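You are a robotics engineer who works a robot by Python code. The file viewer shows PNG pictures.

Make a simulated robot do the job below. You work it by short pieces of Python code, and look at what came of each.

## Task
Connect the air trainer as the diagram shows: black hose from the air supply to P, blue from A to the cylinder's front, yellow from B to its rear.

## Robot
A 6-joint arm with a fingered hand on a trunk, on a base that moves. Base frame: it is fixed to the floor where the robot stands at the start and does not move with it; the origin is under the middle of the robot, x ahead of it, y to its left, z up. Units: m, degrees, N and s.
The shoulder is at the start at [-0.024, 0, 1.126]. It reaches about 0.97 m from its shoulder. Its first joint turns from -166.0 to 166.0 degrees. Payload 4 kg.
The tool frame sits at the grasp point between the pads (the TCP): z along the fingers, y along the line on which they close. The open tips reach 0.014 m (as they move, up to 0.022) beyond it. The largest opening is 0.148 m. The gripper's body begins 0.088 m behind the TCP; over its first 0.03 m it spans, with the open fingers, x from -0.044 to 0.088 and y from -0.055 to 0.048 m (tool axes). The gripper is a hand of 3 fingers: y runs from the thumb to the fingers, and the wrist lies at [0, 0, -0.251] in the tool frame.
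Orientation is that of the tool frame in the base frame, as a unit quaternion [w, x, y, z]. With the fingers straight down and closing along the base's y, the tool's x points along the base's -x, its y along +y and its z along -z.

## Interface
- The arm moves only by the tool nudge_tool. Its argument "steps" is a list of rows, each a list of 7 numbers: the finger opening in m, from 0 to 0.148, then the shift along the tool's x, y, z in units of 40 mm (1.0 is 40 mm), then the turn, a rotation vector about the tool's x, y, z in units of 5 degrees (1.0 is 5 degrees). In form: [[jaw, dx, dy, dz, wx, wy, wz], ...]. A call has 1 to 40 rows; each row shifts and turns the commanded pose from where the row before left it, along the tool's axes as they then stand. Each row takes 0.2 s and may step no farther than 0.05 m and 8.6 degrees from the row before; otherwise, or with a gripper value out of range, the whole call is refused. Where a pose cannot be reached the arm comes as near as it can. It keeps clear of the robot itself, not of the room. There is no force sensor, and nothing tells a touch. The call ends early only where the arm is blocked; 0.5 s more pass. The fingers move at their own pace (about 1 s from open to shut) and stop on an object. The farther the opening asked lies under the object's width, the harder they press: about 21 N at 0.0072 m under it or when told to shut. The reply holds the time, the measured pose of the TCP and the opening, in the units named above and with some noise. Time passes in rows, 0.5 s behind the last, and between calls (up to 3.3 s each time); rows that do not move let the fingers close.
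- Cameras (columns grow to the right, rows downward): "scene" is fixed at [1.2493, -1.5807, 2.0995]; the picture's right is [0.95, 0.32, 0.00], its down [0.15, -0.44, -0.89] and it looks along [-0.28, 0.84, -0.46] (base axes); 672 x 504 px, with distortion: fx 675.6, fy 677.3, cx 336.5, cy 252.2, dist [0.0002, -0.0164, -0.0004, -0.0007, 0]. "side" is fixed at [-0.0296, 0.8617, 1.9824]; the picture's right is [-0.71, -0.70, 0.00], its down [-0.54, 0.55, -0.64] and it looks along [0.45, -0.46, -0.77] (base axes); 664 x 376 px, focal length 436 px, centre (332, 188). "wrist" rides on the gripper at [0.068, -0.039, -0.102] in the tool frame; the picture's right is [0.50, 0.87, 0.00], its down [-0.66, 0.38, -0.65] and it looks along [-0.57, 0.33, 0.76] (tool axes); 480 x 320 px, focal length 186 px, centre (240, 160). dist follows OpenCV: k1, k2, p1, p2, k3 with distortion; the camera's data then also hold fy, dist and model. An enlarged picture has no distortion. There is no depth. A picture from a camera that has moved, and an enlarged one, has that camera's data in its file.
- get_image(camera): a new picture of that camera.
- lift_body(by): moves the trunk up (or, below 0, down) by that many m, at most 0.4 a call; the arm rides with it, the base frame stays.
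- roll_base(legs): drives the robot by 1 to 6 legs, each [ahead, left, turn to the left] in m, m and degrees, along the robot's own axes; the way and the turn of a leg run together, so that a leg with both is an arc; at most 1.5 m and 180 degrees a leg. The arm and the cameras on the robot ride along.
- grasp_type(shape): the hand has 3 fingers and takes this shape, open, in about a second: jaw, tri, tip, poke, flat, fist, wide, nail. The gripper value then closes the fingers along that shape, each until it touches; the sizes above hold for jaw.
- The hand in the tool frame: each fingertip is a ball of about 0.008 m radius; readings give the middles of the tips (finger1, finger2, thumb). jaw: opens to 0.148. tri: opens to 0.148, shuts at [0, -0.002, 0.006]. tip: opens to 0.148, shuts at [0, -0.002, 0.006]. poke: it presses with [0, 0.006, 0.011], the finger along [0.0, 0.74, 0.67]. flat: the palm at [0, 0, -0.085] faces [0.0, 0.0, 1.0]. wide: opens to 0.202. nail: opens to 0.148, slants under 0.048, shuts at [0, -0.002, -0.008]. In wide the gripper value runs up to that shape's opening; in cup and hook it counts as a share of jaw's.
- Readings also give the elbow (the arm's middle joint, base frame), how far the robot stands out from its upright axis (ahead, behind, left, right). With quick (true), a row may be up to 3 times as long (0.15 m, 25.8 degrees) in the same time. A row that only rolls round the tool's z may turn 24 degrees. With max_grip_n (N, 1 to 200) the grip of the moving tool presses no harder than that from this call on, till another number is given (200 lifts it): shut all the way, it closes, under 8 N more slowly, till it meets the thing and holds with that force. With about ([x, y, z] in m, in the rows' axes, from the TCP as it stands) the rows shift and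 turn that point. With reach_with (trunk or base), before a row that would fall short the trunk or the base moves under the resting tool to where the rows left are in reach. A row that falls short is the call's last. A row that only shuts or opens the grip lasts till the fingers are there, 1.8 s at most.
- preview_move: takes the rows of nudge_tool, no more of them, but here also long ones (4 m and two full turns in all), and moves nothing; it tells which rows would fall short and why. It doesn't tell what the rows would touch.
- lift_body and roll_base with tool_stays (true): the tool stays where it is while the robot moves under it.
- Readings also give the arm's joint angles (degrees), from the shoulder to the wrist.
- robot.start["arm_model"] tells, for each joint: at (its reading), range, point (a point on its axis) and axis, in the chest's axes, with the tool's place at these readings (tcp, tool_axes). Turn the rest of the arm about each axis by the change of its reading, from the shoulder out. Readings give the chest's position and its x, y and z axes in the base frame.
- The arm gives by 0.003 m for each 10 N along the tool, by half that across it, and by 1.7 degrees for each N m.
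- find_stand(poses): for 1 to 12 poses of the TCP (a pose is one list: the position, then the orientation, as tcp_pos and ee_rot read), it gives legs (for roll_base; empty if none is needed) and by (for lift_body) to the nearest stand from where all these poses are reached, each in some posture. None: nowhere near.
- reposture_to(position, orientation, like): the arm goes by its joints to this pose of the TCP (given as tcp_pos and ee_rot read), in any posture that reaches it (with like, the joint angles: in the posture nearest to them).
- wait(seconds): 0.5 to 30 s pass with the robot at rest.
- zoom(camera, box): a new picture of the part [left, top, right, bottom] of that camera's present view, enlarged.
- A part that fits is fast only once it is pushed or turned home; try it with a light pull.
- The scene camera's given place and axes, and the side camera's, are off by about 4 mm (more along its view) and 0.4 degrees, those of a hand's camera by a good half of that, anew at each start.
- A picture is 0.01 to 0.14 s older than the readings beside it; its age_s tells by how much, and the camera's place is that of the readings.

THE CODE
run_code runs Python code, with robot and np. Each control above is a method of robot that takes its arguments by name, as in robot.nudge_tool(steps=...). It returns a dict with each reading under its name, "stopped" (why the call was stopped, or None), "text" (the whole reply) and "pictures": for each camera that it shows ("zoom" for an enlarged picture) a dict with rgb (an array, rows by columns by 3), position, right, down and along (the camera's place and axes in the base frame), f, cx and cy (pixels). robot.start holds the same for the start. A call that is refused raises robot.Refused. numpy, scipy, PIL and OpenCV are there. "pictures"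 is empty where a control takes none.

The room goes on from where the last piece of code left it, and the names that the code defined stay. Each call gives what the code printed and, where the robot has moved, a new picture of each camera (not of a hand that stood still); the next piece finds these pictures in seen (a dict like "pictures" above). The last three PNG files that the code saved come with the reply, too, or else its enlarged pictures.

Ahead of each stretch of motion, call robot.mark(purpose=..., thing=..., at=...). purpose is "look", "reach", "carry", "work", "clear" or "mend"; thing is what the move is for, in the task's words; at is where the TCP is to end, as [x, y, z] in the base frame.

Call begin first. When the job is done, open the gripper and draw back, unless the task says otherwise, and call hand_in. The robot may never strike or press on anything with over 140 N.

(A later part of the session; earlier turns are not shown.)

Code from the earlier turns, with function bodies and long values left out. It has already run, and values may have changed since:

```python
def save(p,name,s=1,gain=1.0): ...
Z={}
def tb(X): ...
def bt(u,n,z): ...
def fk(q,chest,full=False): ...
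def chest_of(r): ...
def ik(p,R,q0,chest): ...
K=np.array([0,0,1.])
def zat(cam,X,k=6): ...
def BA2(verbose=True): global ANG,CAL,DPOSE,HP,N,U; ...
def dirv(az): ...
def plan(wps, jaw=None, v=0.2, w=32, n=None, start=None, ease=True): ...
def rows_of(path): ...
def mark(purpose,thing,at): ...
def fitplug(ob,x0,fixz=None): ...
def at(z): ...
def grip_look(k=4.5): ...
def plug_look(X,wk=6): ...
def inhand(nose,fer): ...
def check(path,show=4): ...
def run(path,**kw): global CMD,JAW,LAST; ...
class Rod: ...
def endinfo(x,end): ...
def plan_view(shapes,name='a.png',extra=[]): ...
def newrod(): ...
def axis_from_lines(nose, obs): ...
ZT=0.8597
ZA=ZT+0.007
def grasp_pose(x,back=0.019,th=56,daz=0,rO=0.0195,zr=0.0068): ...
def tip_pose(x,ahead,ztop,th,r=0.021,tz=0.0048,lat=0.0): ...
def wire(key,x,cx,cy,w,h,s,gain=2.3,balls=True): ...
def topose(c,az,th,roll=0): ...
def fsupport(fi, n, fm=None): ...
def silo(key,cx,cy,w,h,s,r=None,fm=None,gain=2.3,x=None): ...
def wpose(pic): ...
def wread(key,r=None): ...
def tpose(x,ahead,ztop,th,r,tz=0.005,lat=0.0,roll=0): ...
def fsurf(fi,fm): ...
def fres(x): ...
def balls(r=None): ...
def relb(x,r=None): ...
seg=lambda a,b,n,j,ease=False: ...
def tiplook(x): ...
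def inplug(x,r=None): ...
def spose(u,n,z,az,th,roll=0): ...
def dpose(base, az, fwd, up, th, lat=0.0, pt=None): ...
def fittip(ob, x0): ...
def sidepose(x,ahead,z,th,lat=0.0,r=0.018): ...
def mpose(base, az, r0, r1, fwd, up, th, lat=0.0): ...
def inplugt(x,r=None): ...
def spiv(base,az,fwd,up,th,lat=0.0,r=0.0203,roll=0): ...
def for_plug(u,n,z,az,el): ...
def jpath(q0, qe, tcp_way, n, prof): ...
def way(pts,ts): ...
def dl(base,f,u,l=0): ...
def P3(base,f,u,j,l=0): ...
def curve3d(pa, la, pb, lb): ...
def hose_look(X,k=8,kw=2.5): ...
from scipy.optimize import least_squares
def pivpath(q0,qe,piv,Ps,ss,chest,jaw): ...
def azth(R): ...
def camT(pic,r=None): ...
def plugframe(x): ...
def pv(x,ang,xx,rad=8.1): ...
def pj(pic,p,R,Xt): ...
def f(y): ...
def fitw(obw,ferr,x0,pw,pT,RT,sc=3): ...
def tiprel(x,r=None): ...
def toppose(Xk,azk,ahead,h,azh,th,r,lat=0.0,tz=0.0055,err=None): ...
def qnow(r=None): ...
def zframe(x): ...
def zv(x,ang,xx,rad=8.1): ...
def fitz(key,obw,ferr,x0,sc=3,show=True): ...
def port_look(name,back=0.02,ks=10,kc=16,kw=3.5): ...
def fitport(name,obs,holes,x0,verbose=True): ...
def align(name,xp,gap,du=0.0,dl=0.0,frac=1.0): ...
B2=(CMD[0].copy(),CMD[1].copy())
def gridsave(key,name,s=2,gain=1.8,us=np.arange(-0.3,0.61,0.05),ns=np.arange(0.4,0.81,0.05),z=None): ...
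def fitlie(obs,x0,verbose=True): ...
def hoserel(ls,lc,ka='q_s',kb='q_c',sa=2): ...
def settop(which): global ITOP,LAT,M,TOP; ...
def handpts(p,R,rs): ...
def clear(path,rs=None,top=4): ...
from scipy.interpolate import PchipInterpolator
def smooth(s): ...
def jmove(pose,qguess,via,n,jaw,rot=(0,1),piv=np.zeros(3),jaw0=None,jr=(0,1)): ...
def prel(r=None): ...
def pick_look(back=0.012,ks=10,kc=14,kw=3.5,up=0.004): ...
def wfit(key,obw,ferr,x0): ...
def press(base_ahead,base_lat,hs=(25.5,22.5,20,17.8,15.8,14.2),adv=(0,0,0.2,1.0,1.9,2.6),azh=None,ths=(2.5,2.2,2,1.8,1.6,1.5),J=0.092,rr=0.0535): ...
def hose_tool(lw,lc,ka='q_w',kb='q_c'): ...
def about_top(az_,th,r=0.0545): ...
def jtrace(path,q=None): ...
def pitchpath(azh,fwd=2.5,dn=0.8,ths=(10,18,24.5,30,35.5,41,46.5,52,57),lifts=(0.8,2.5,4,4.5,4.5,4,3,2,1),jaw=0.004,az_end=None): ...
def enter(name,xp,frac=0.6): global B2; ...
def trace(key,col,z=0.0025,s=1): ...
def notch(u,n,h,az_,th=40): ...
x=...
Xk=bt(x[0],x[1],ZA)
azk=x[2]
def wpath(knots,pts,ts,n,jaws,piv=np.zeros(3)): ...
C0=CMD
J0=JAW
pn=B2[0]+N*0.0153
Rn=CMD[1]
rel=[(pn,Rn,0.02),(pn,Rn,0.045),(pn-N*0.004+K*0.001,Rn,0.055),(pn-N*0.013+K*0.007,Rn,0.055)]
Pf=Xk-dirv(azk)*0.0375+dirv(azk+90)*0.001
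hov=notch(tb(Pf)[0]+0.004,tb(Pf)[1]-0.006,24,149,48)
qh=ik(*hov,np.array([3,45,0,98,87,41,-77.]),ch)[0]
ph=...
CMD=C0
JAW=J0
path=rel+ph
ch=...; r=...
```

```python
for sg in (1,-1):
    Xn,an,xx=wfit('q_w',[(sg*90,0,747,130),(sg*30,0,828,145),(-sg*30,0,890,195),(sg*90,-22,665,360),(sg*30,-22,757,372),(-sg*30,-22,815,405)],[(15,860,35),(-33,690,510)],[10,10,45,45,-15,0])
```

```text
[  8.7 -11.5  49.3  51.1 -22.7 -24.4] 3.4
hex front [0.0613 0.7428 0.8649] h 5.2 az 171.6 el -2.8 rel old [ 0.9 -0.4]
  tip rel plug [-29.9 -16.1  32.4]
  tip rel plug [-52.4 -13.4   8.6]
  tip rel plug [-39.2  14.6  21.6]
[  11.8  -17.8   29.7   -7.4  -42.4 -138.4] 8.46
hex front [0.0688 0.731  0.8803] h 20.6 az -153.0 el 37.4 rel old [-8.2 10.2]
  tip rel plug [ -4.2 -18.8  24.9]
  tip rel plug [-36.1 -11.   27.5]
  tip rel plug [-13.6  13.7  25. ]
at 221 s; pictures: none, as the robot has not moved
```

```python
Xk=bt(0.0616,0.7426,ZA); azk=171.7
Pf=tb(Xk-dirv(azk)*0.036+dirv(azk+90)*0.0002)-np.array([0.0008,0.0006,0])
path=[notch(Pf[0]+0.002,Pf[1]-0.002,20.5,149,48)+(0.022,),notch(Pf[0],Pf[1],16,149,48)+(0.02,),notch(Pf[0],Pf[1],12.8,149,48)+(0.016,),notch(Pf[0],Pf[1],11.2,149,48)+(0.004,),notch(Pf[0],Pf[1],10.4,149,48)+(0.004,),notch(Pf[0],Pf[1],10.2,149,48)+(0.004,)]
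clear(path)
mark('reach','yellow hose',path[-1][0])
r=run(path,max_grip_n=2.5); prel(); pick_look(0.03,9,12,3)
```

```text
clear mm: [('table', 3, 5, 'fing'), ('cA', 6, 1, 'fing'), ('cB', 7, 0, 'fing'), ('valve', 10, 1, 'fing')]
t 223.1 stopped None tcp [ 95.113 736.518 879.4  ] err mm [-1.0405 -0.2318  0.6697] err deg [ 0.14  0.05 -0.12]
 grip 0.0076 tips(top,lat,z) [[9.5, 0.4, 4.3], [-5.1, 10.4, 5.8], [-4.9, -8.4, 6.0]] q [2.8, 44.8, 0.0, 97.0, 86.5, 41.5, -77.0]
tips rel plug (ahead,left,height): top [np.float64(-25.4), np.float64(-2.9), np.float64(23.9)] others [[np.float64(-37.2), np.float64(-8.8), np.float64(12.1)], [np.float64(-29.7), np.float64(8.4), np.float64(12.0)]]
at 223 s; pictures: scene, wrist, side, a.png, b.png, c.png
```

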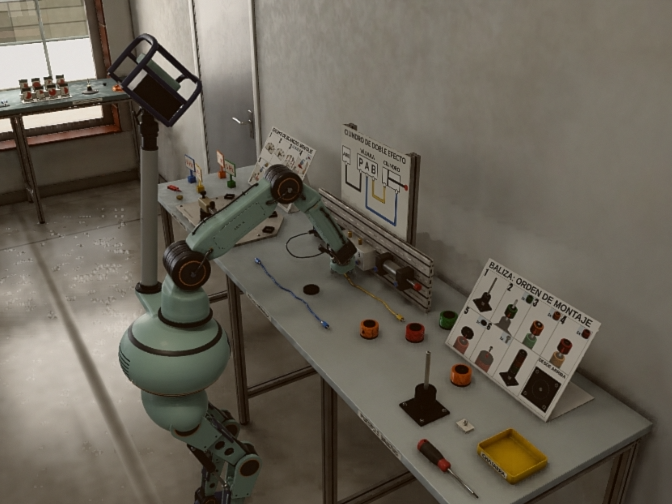

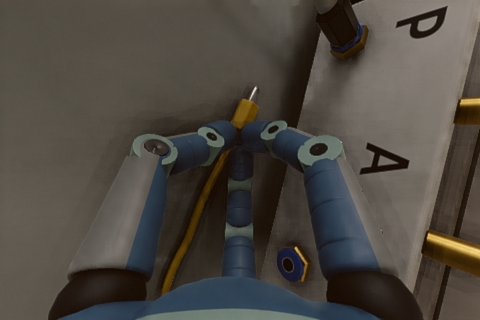

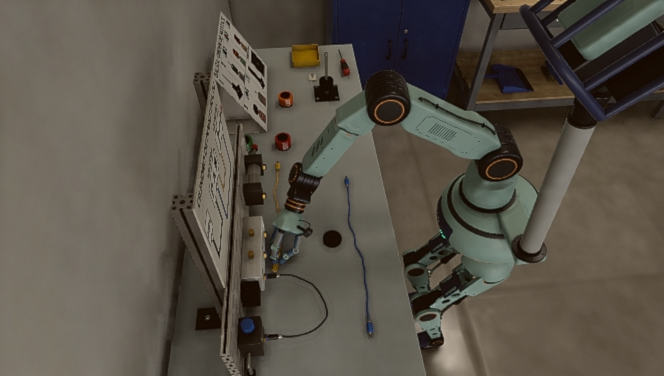

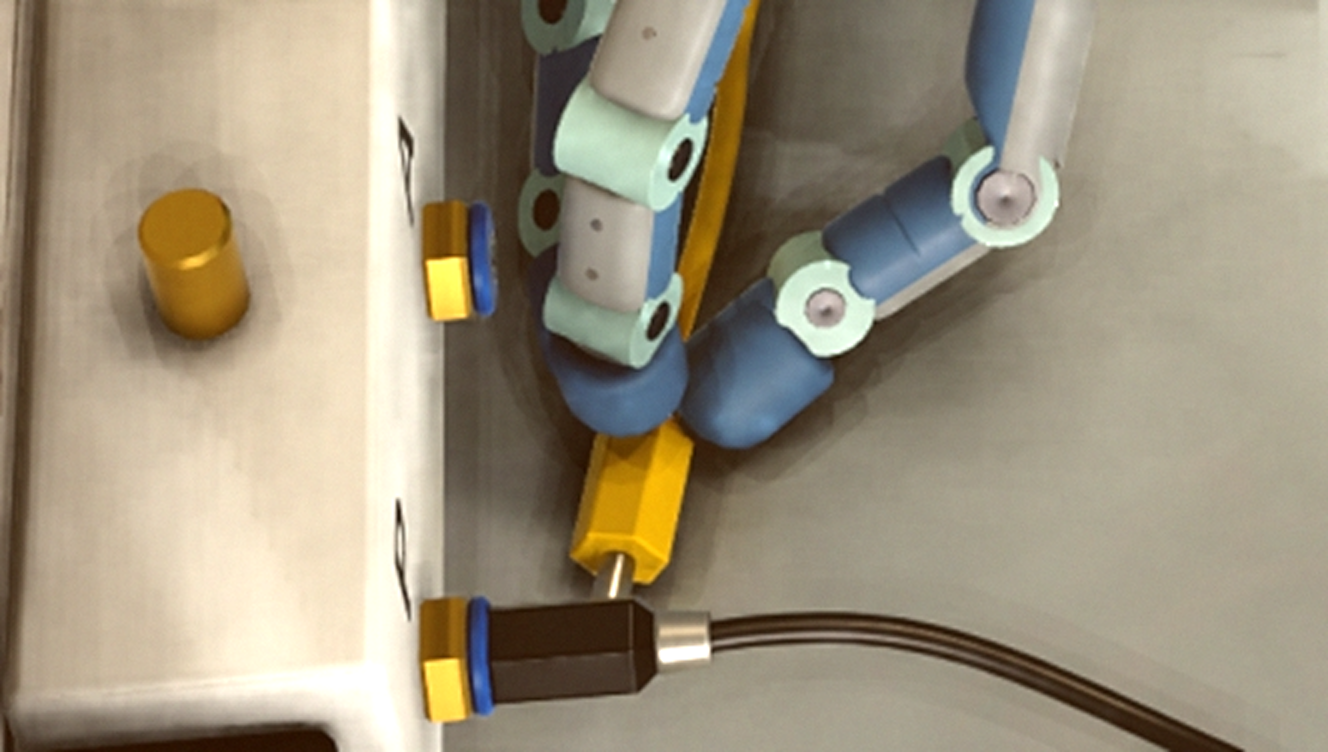

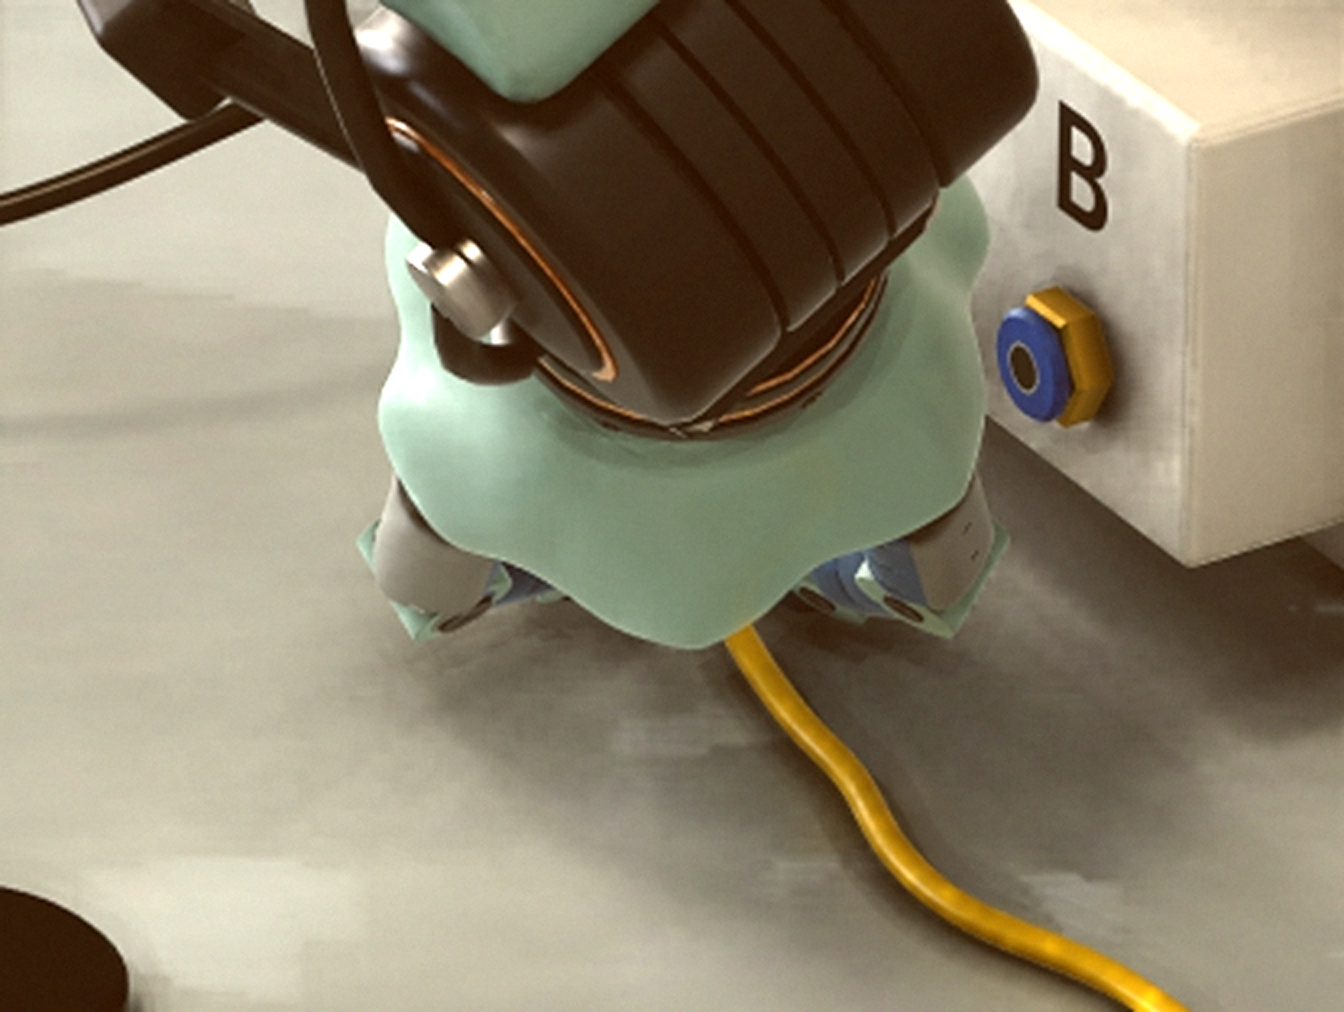

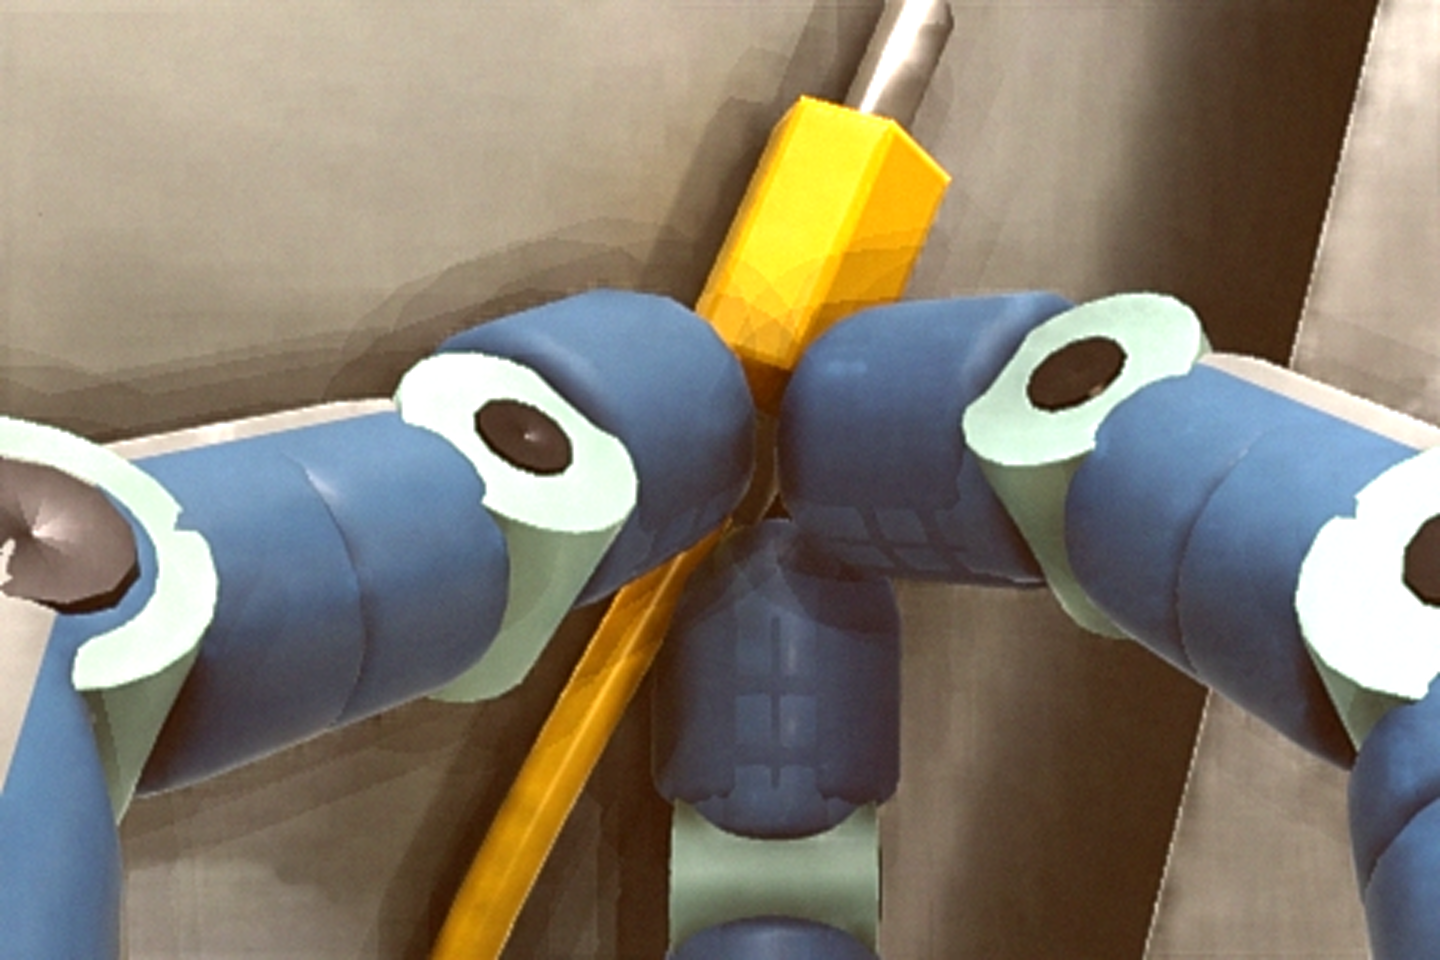

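```python
Xn,an,xx=wfit('q_w',[(90,0,803,97),(30,0,893,120),(-30,0,950,180),(90,-22,697,318),(30,-22,787,362)],[(13,922,0),(-50,645,620)],[8,-8,35,45,-15,-24])
Q=[notch(Pf[0],Pf[1],10.2,149,48)]
wps=[notch(0.099,0.722,10.8,153,48),notch(0.094,0.68,10.8,170,47),notch(0.066,0.622,10.8,192,45)]
path=plan(wps,0.004,v=0.07,w=25); clear(path); jtrace(path); print(len(path))
```

```text
[ 13.4  -6.6  47.3  34.3 -26.4 -27.8] 5.84
hex front [0.0539 0.7537 0.8578] h -1.9 az 175.9 el 12.3 rel old [ 9.2 -9.9]
  tip rel plug [-27.7  -4.   33.6]
  tip rel plug [-42.2  -5.1  23.4]
  tip rel plug [-33.6  10.9  28.1]
clear mm: [('table', 3, 0, 'fing'), ('disc', 11, 9, 'fing'), ('cA', 13, 0, 'fing'), ('cB', 14, 0, 'fing')]
end q [  1.   45.3   0.   93.   52.3  60.6 -81.3] max step [1.  0.3 0.  0.9 4.4 2.4 0.7]
12
at 223 s; pictures: none, as the robot has not moved
```

```python
wps=[notch(0.0965,0.724,10.6,156,48),notch(0.088,0.685,10.6,174,47)]
path=plan(wps,0.004,v=0.06,w=22); clear(path); print(len(path))
mark('carry','yellow hose',path[-1][0])
r=run(path,max_grip_n=3)
Xk=bt(0.056,0.688,ZA); azk=174; prel(); pick_look(0.03,6,9,3)
```

```text
clear mm: [('table', 3, 0, 'fing'), ('cA', 11, 0, 'fing'), ('cB', 13, 0, 'fing'), ('valve', 14, 0, 'fing')]
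8
t 225.2 stopped None tcp [ 88.5884 685.9188 878.8   ] err mm [ 1.0208  0.8734 -0.324 ] err deg [ 0.25 -0.26  0.14]
 grip 0.006 tips(top,lat,z) [[6.2, -0.0, 3.6], [-3.8, 9.5, 5.7], [-4.9, -8.4, 6.0]] q [4.2, 47.0, 0.0, 90.7, 63.1, 55.6, -76.4]
tips rel plug (ahead,left,height): top [np.float64(-25.7), np.float64(-1.3), np.float64(21.2)] others [[np.float64(-31.0), np.float64(-10.8), np.float64(12.5)], [np.float64(-31.7), np.float64(7.0), np.float64(11.4)]]
at 225 s; pictures: scene, wrist, side, a.png, b.png, c.png
```

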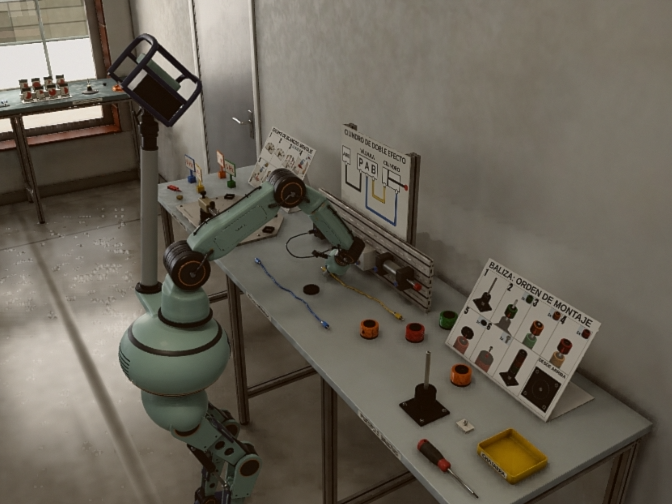

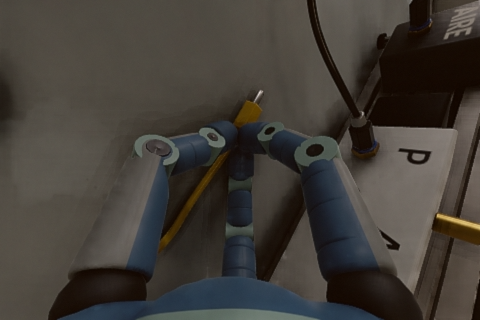

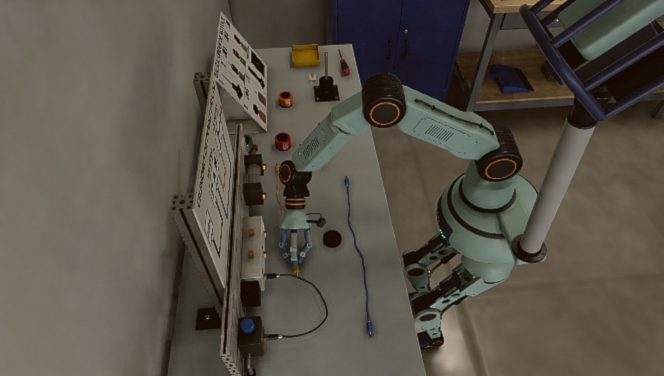

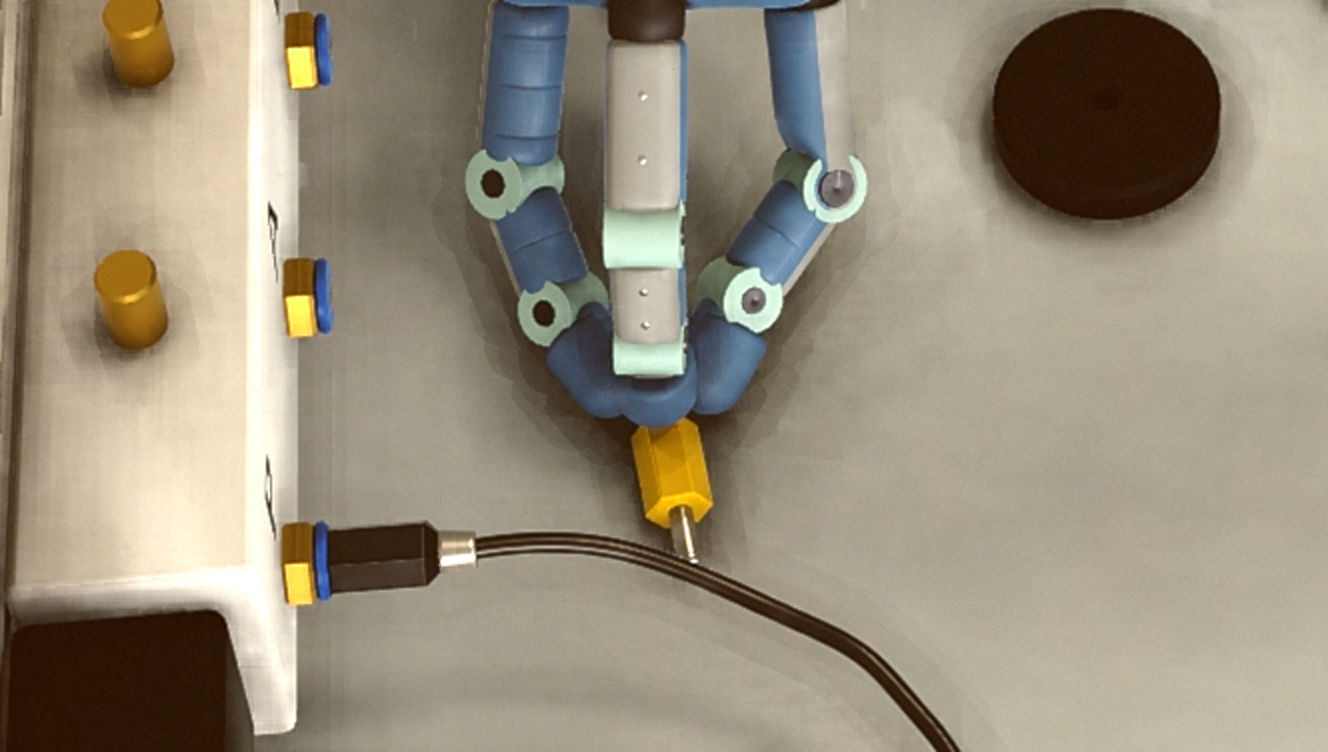

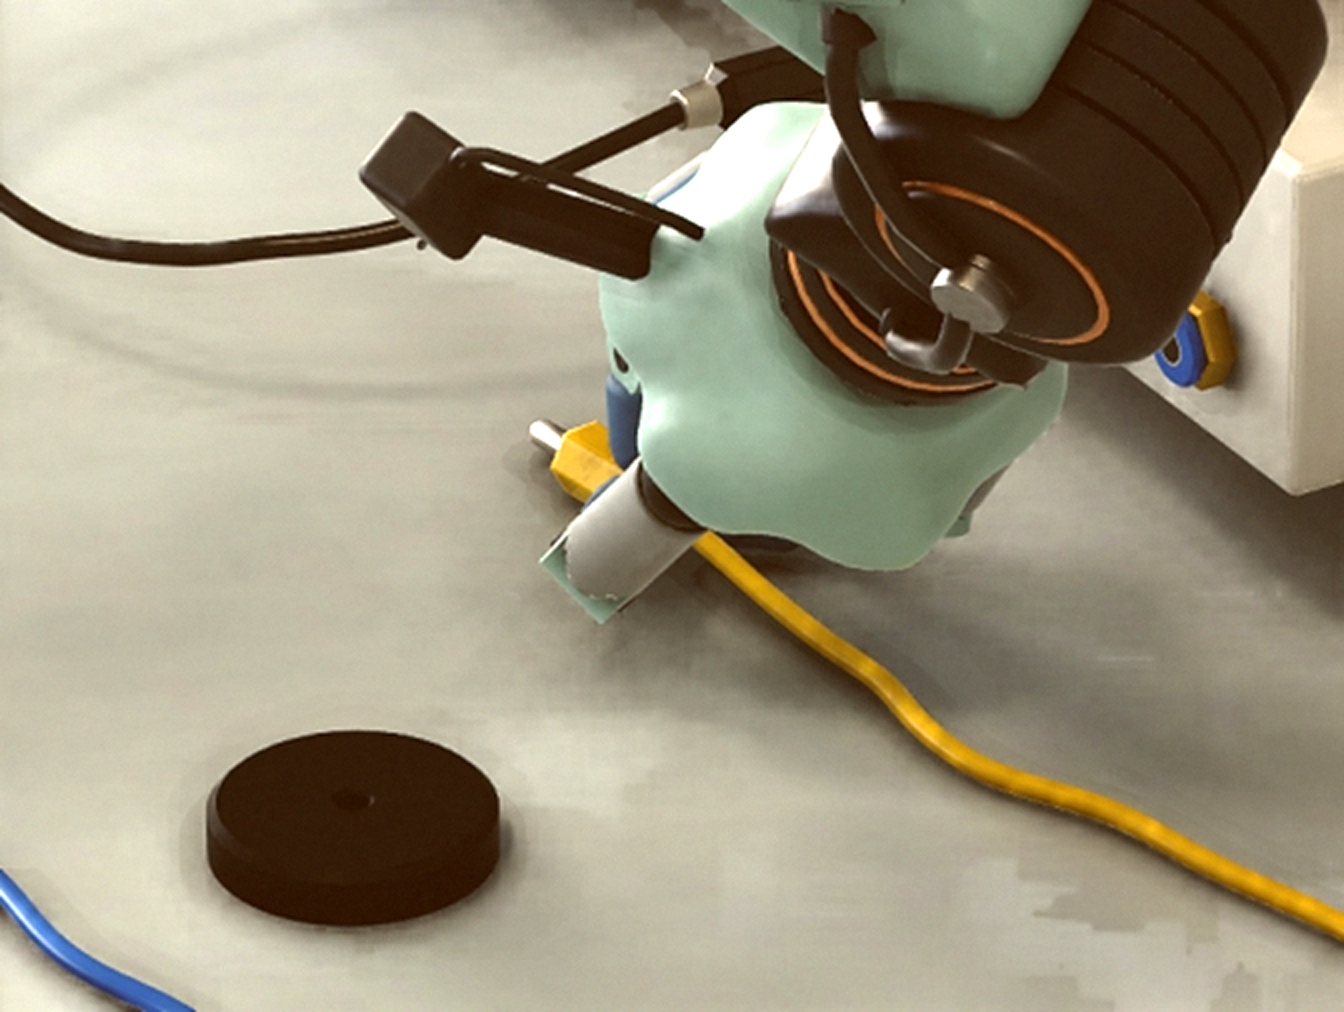

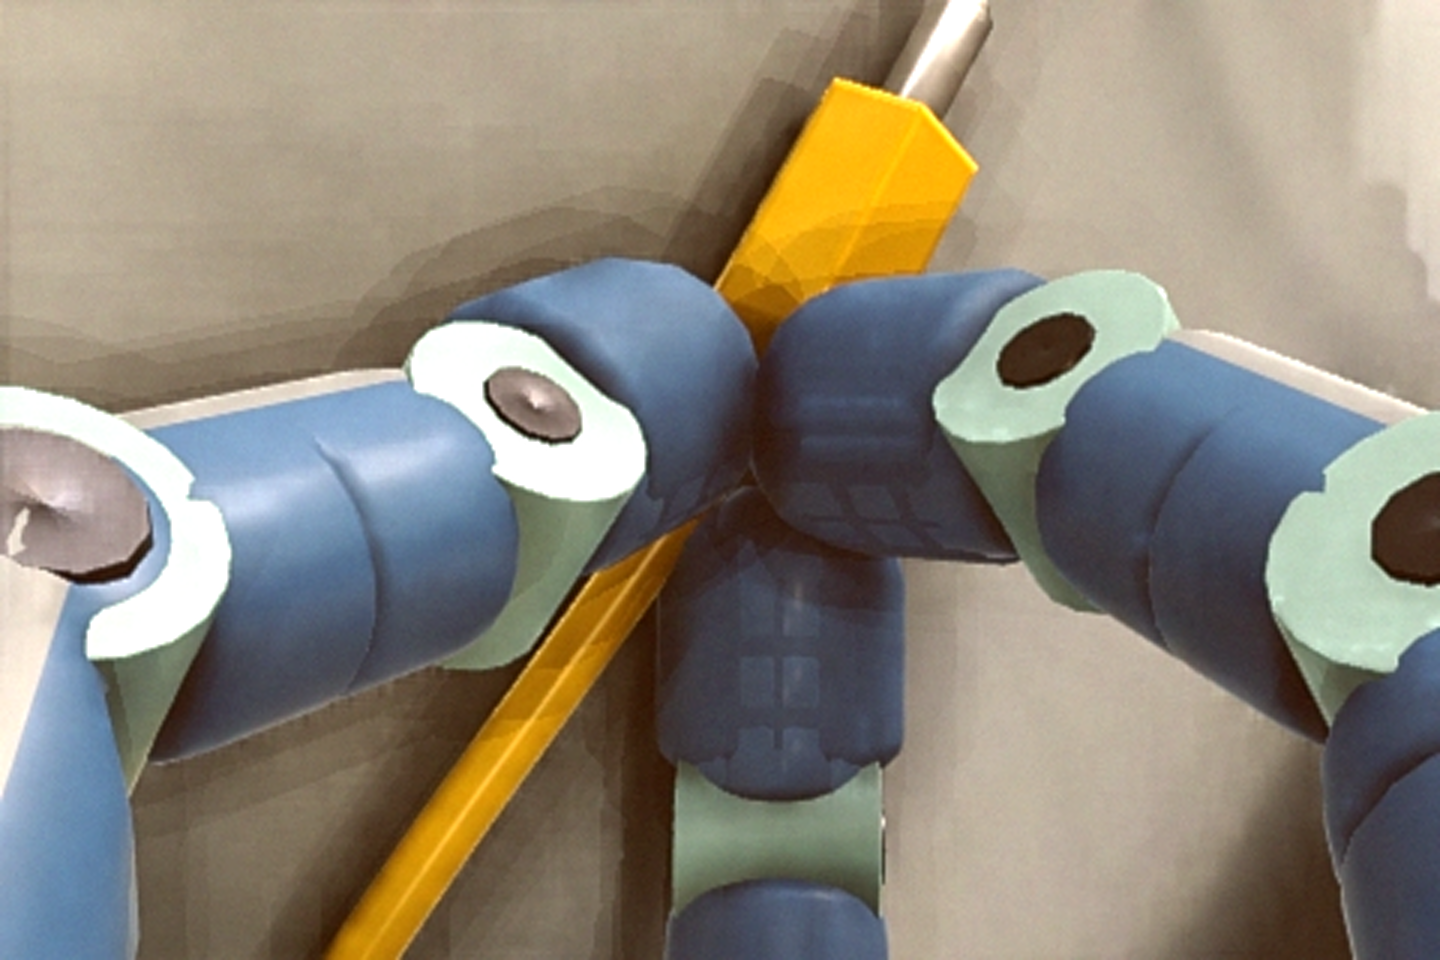

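```python
wps=[notch(0.062,0.630,10.6,190,46),notch(0.022,0.583,10.6,195,45),notch(-0.010,0.561,10.6,192,44)]
path=plan(wps,0.004,v=0.09,w=24); clear(path); jtrace(path); print(len(path))
mark('carry','yellow hose',path[-1][0])
r=run(path,max_grip_n=3); ch=chest_of(r)
Z['o_s']=zat('side',bt(0.15,0.62,ZT),2.2); Z['o_c']=zat('scene',bt(0.17,0.62,ZT),3.6)
gridsave('o_s','a.png'); gridsave('o_c','b.png')
for k in ('o_s','o_c'):
    T=trace(k,'y'); T=T[(T[:,1]<0.765)&(T[:,1]>0.5)]
    print(k,[(round(u_,2),round(float(np.median(T[abs(T[:,0]-u_)<0.005,1])),3)) for u_ in np.arange(-0.06,0.42,0.02) if (abs(T[:,0]-u_)<0.005).sum()>3])
```

```text
clear mm: [('table', 3, 10, 'fing'), ('disc', 15, 3, 'fing'), ('cB', 36, 0, 'body'), ('valve', 44, 0, 'body')]
end q [ -8.   39.8   0.  106.2  61.   50.9 -85. ] max step [1.8 1.2 0.  2.8 3.  2.5 1.4]
11
t 227.7 stopped None tcp [-10.71   560.7647 879.7   ] err mm [ 0.1664 -0.049   0.6108] err deg [0.04 0.01 0.13]
 grip 0.0056 tips(top,lat,z) [[8.6, -0.3, 4.2], [-3.4, 8.0, 4.7], [-4.9, -7.8, 5.0]] q [-7.9, 39.8, 0.0, 106.2, 60.9, 51.1, -85.0]
o_s [(np.float64(-0.06), 0.608), (np.float64(-0.04), 0.552), (np.float64(-0.02), 0.553), (np.float64(0.0), 0.633), (np.float64(0.02), 0.576), (np.float64(0.04), 0.581), (np.float64(0.06), 0.586), (np.float64(0.08), 0.589), (np.float64(0.14), 0.622), (np.float64(0.16), 0.635), (np.float64(0.18), 0.595), (np.float64(0.2), 0.592), (np.float64(0.22), 0.611), (np.float64(0.24), 0.598), (np.float64(0.26), 0.577), (np.float64(0.28), 0.604), (np.float64(0.3), 0.642), (np.float64(0.32), 0.587), (np.float64(0.34), 0.634), (np.float64(0.36), 0.615)]
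o_c [(np.float64(-0.06), 0.561), (np.float64(-0.04), 0.551), (np.float64(-0.02), 0.591), (np.float64(0.0), 0.571), (np.float64(0.02), 0.573), (np.float64(0.04), 0.579), (np.float64(0.06), 0.585), (np.float64(0.08), 0.589), (np.float64(0.1), 0.599), (np.float64(0.12), 0.582), (np.float64(0.14), 0.581), (np.float64(0.16), 0.575), (np.float64(0.18), 0.574), (np.float64(0.2), 0.658), (np.float64(0.22), 0.67), (np.float64(0.24), 0.676), (np.float64(0.26), 0.68), (np.float64(0.28), 0.684), (np.float64(0.3), 0.693), (np.float64(0.32), 0.709), (np.float64(0.34), 0.707)]
at 228 s; pictures: scene, wrist, side, a.png, b.png
```

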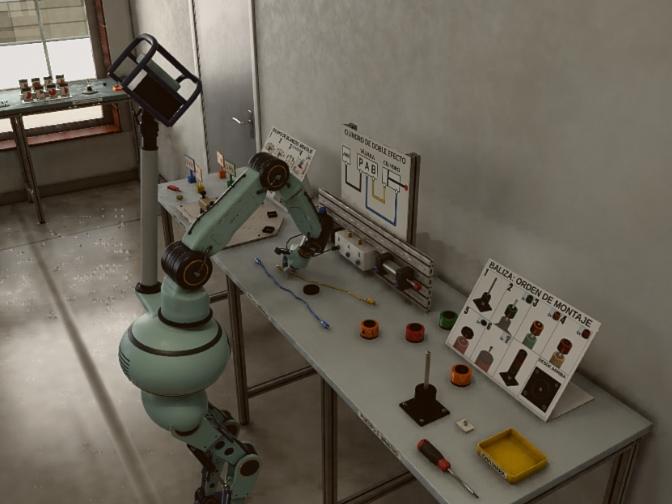

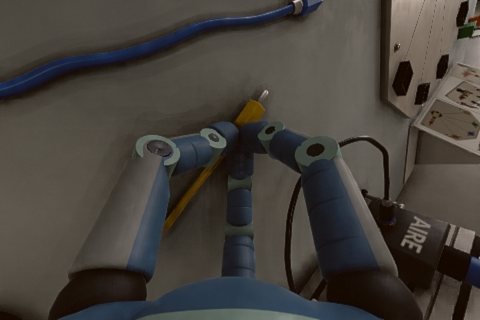

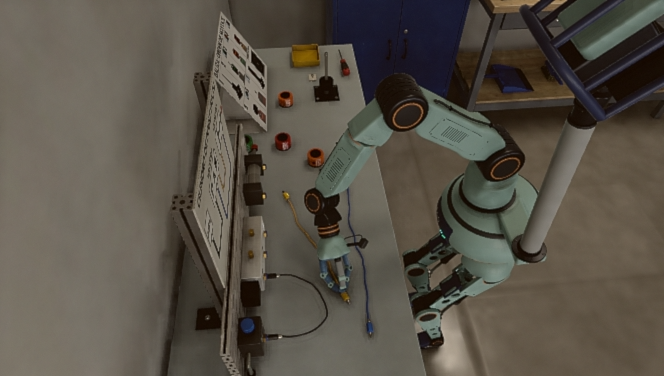

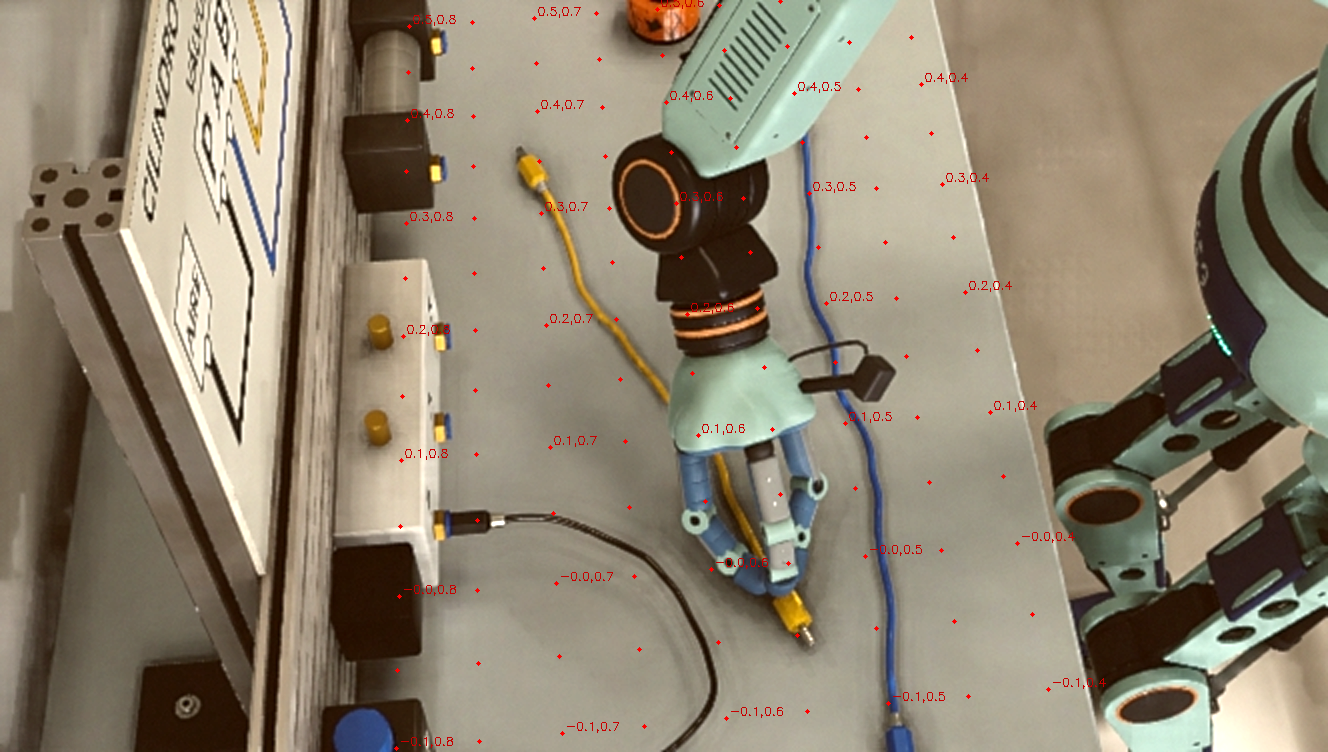

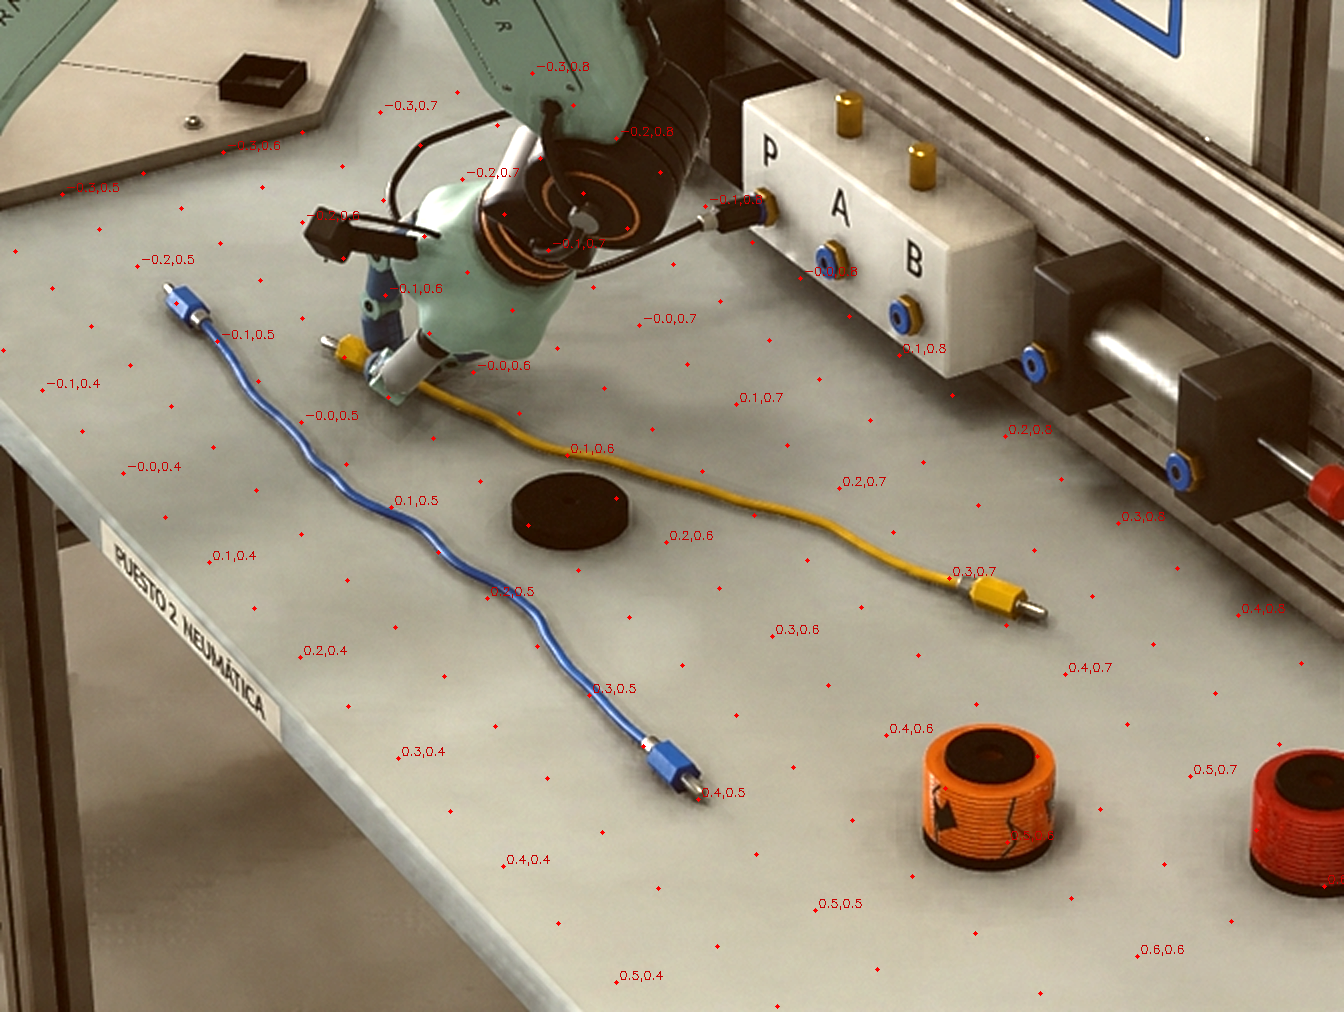

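```python
Z['q_s']=zat('side',bt(0.31,0.70,ZA),9); Z['q_c']=zat('scene',bt(0.31,0.70,ZA),14)
save(Z['q_s'],'a.png',2,2.0); save(Z['q_c'],'b.png',2,2.0)
Z['b_s']=zat('side',bt(-0.09,0.51,ZA),7); save(Z['b_s'],'c.png',2,2.0)
Z['b_c']=zat('scene',bt(-0.10,0.50,ZA),14)
```

```text
at 228 s; pictures: a.png, b.png, c.png
```

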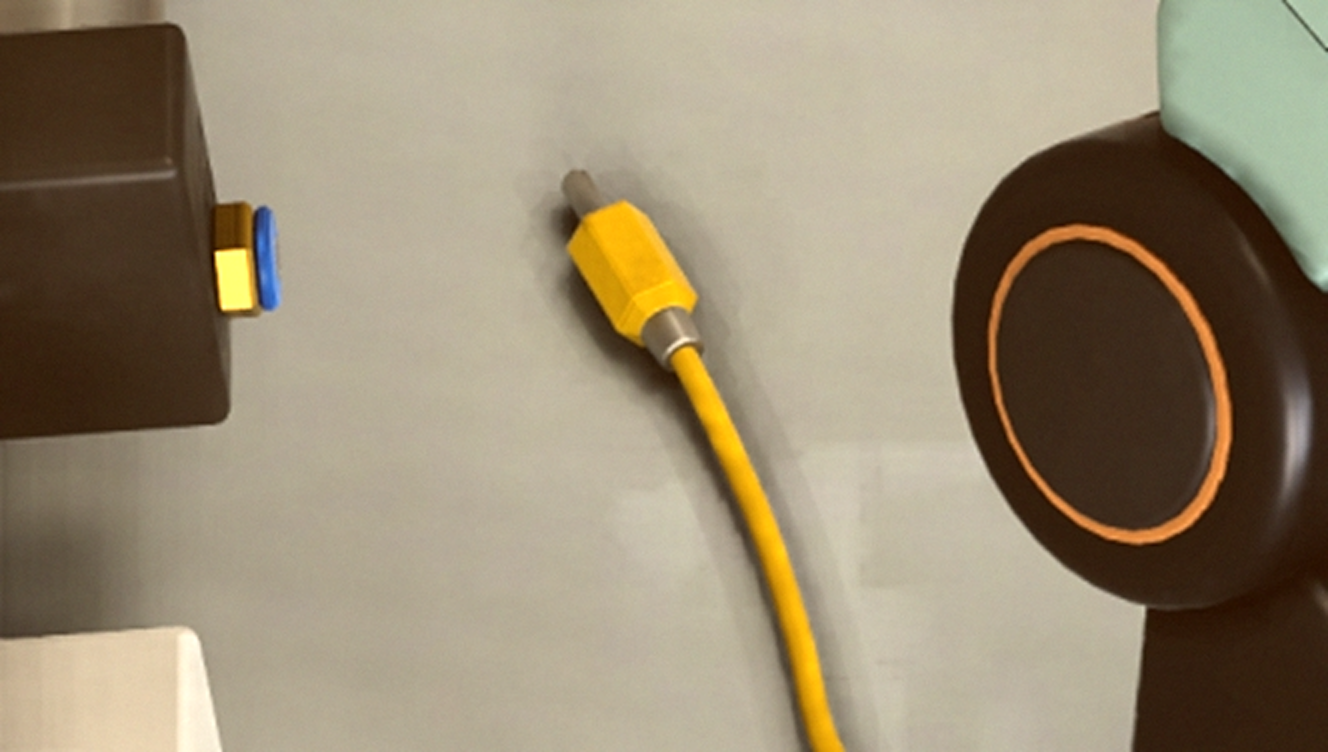

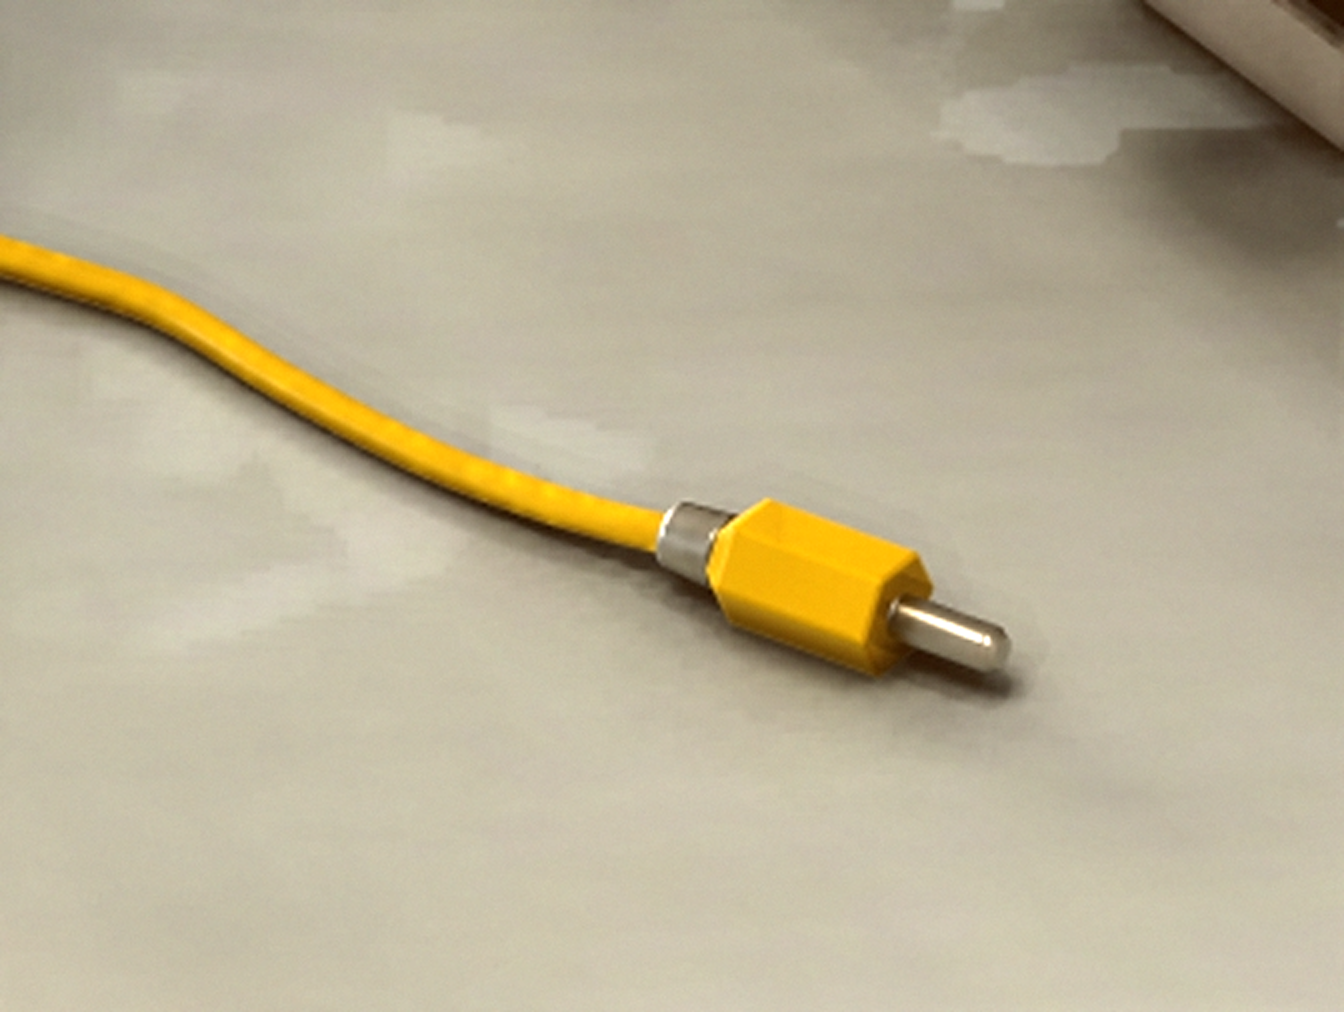

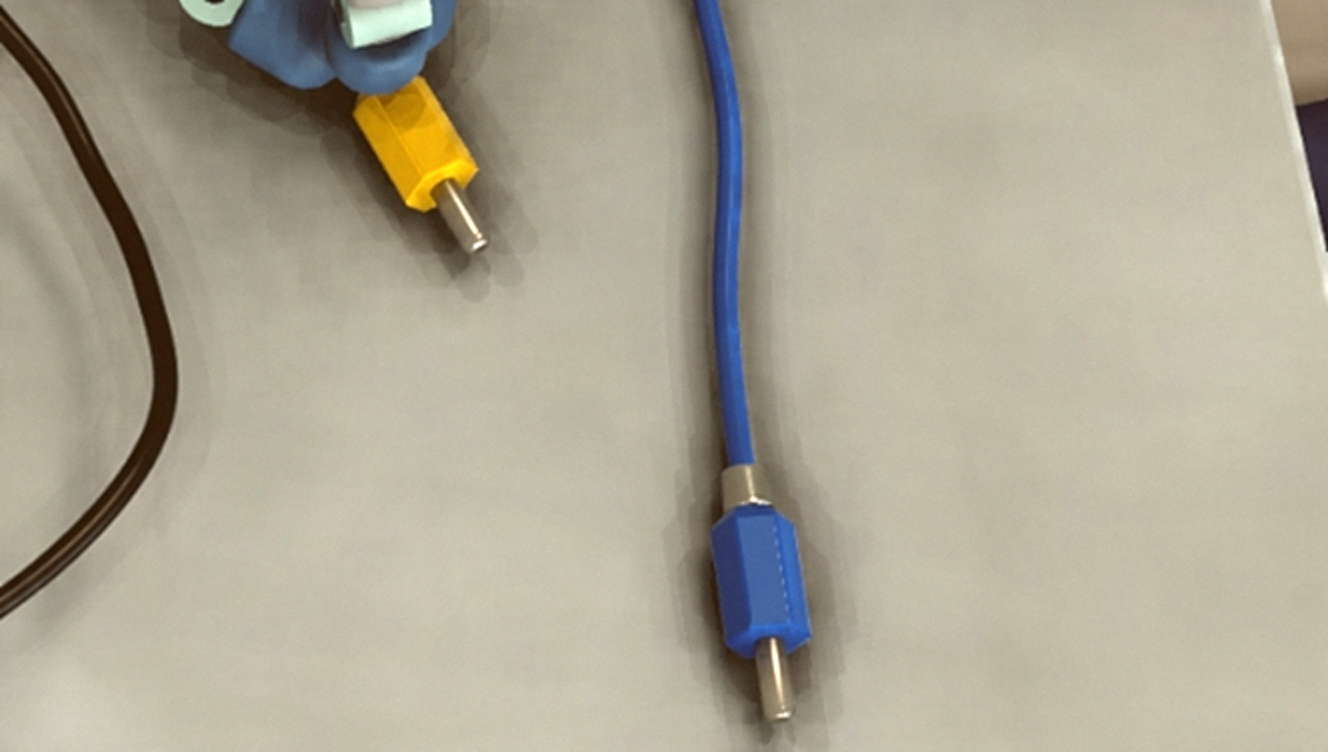

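```python
x=fitlie({'q_s':[(15,576,180),(-33,685,352)],'q_c':[(15,998,648),(0,897,615),(-33,672,533)]},[0.34,0.71,25])
Y2=x.copy()
Xy2=bt(x[0],x[1],ZA)
settop('th'); Xk=Xy2; azk=x[2]
hoserel([(705,400),(735,460),(765,530),(790,610),(815,700)],[(660,532),(560,505),(450,465),(330,405),(200,320),(100,280),(10,255)])
C0=CMD
pp=press(7.0,0.0); clear(pp,top=5)
CMD=pp[-1][:2]; clear(pitchpath(azk),top=5)
print(np.round(ik(pp[-1][0],pp[-1][1],np.array([15,30,0,106,0,40,20.]),ch)[0],1))
pe=pitchpath(azk)[-1]; print(np.round(ik(pe[0],pe[1],np.array([0,30,0,106,-90,50,20.]),ch)[0],1))
CMD=C0; settop('f1')
save(Z['b_c'],'b.png',2,2.2)
```

```text
plug [ 0.3454  0.7095 23.6451 -0.3025] rms 2.32
0.04 [-43.2   0.8   4.9]
0.09 [-57.4   1.7   3.8]
0.04 [-73.8   3.6   3.2]
0.06 [-91.7   7.4   2.8]
0.06 [-112.3   12.5    4. ]
clear mm: [('table', 3, 5, 'fing'), ('cREAR', 24, 5, 'body'), ('cyl', 28, 5, 'body'), ('cFRONT', 42, 0, 'fing'), ('valve', 66, 0, 'fing')]
clear mm: [('table', 3, 10, 'fing'), ('cREAR', 23, 1, 'body'), ('cyl', 27, 1, 'body'), ('disc', 51, 10, 'body'), ('cFRONT', 54, 1, 'fing')]
[   7.    41.6    0.    85.1   -0.5   45.  -120.8]
[-13.3  47.1   0.  100.6 -84.9  57.4 -29.9]
at 228 s; pictures: b.png
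```

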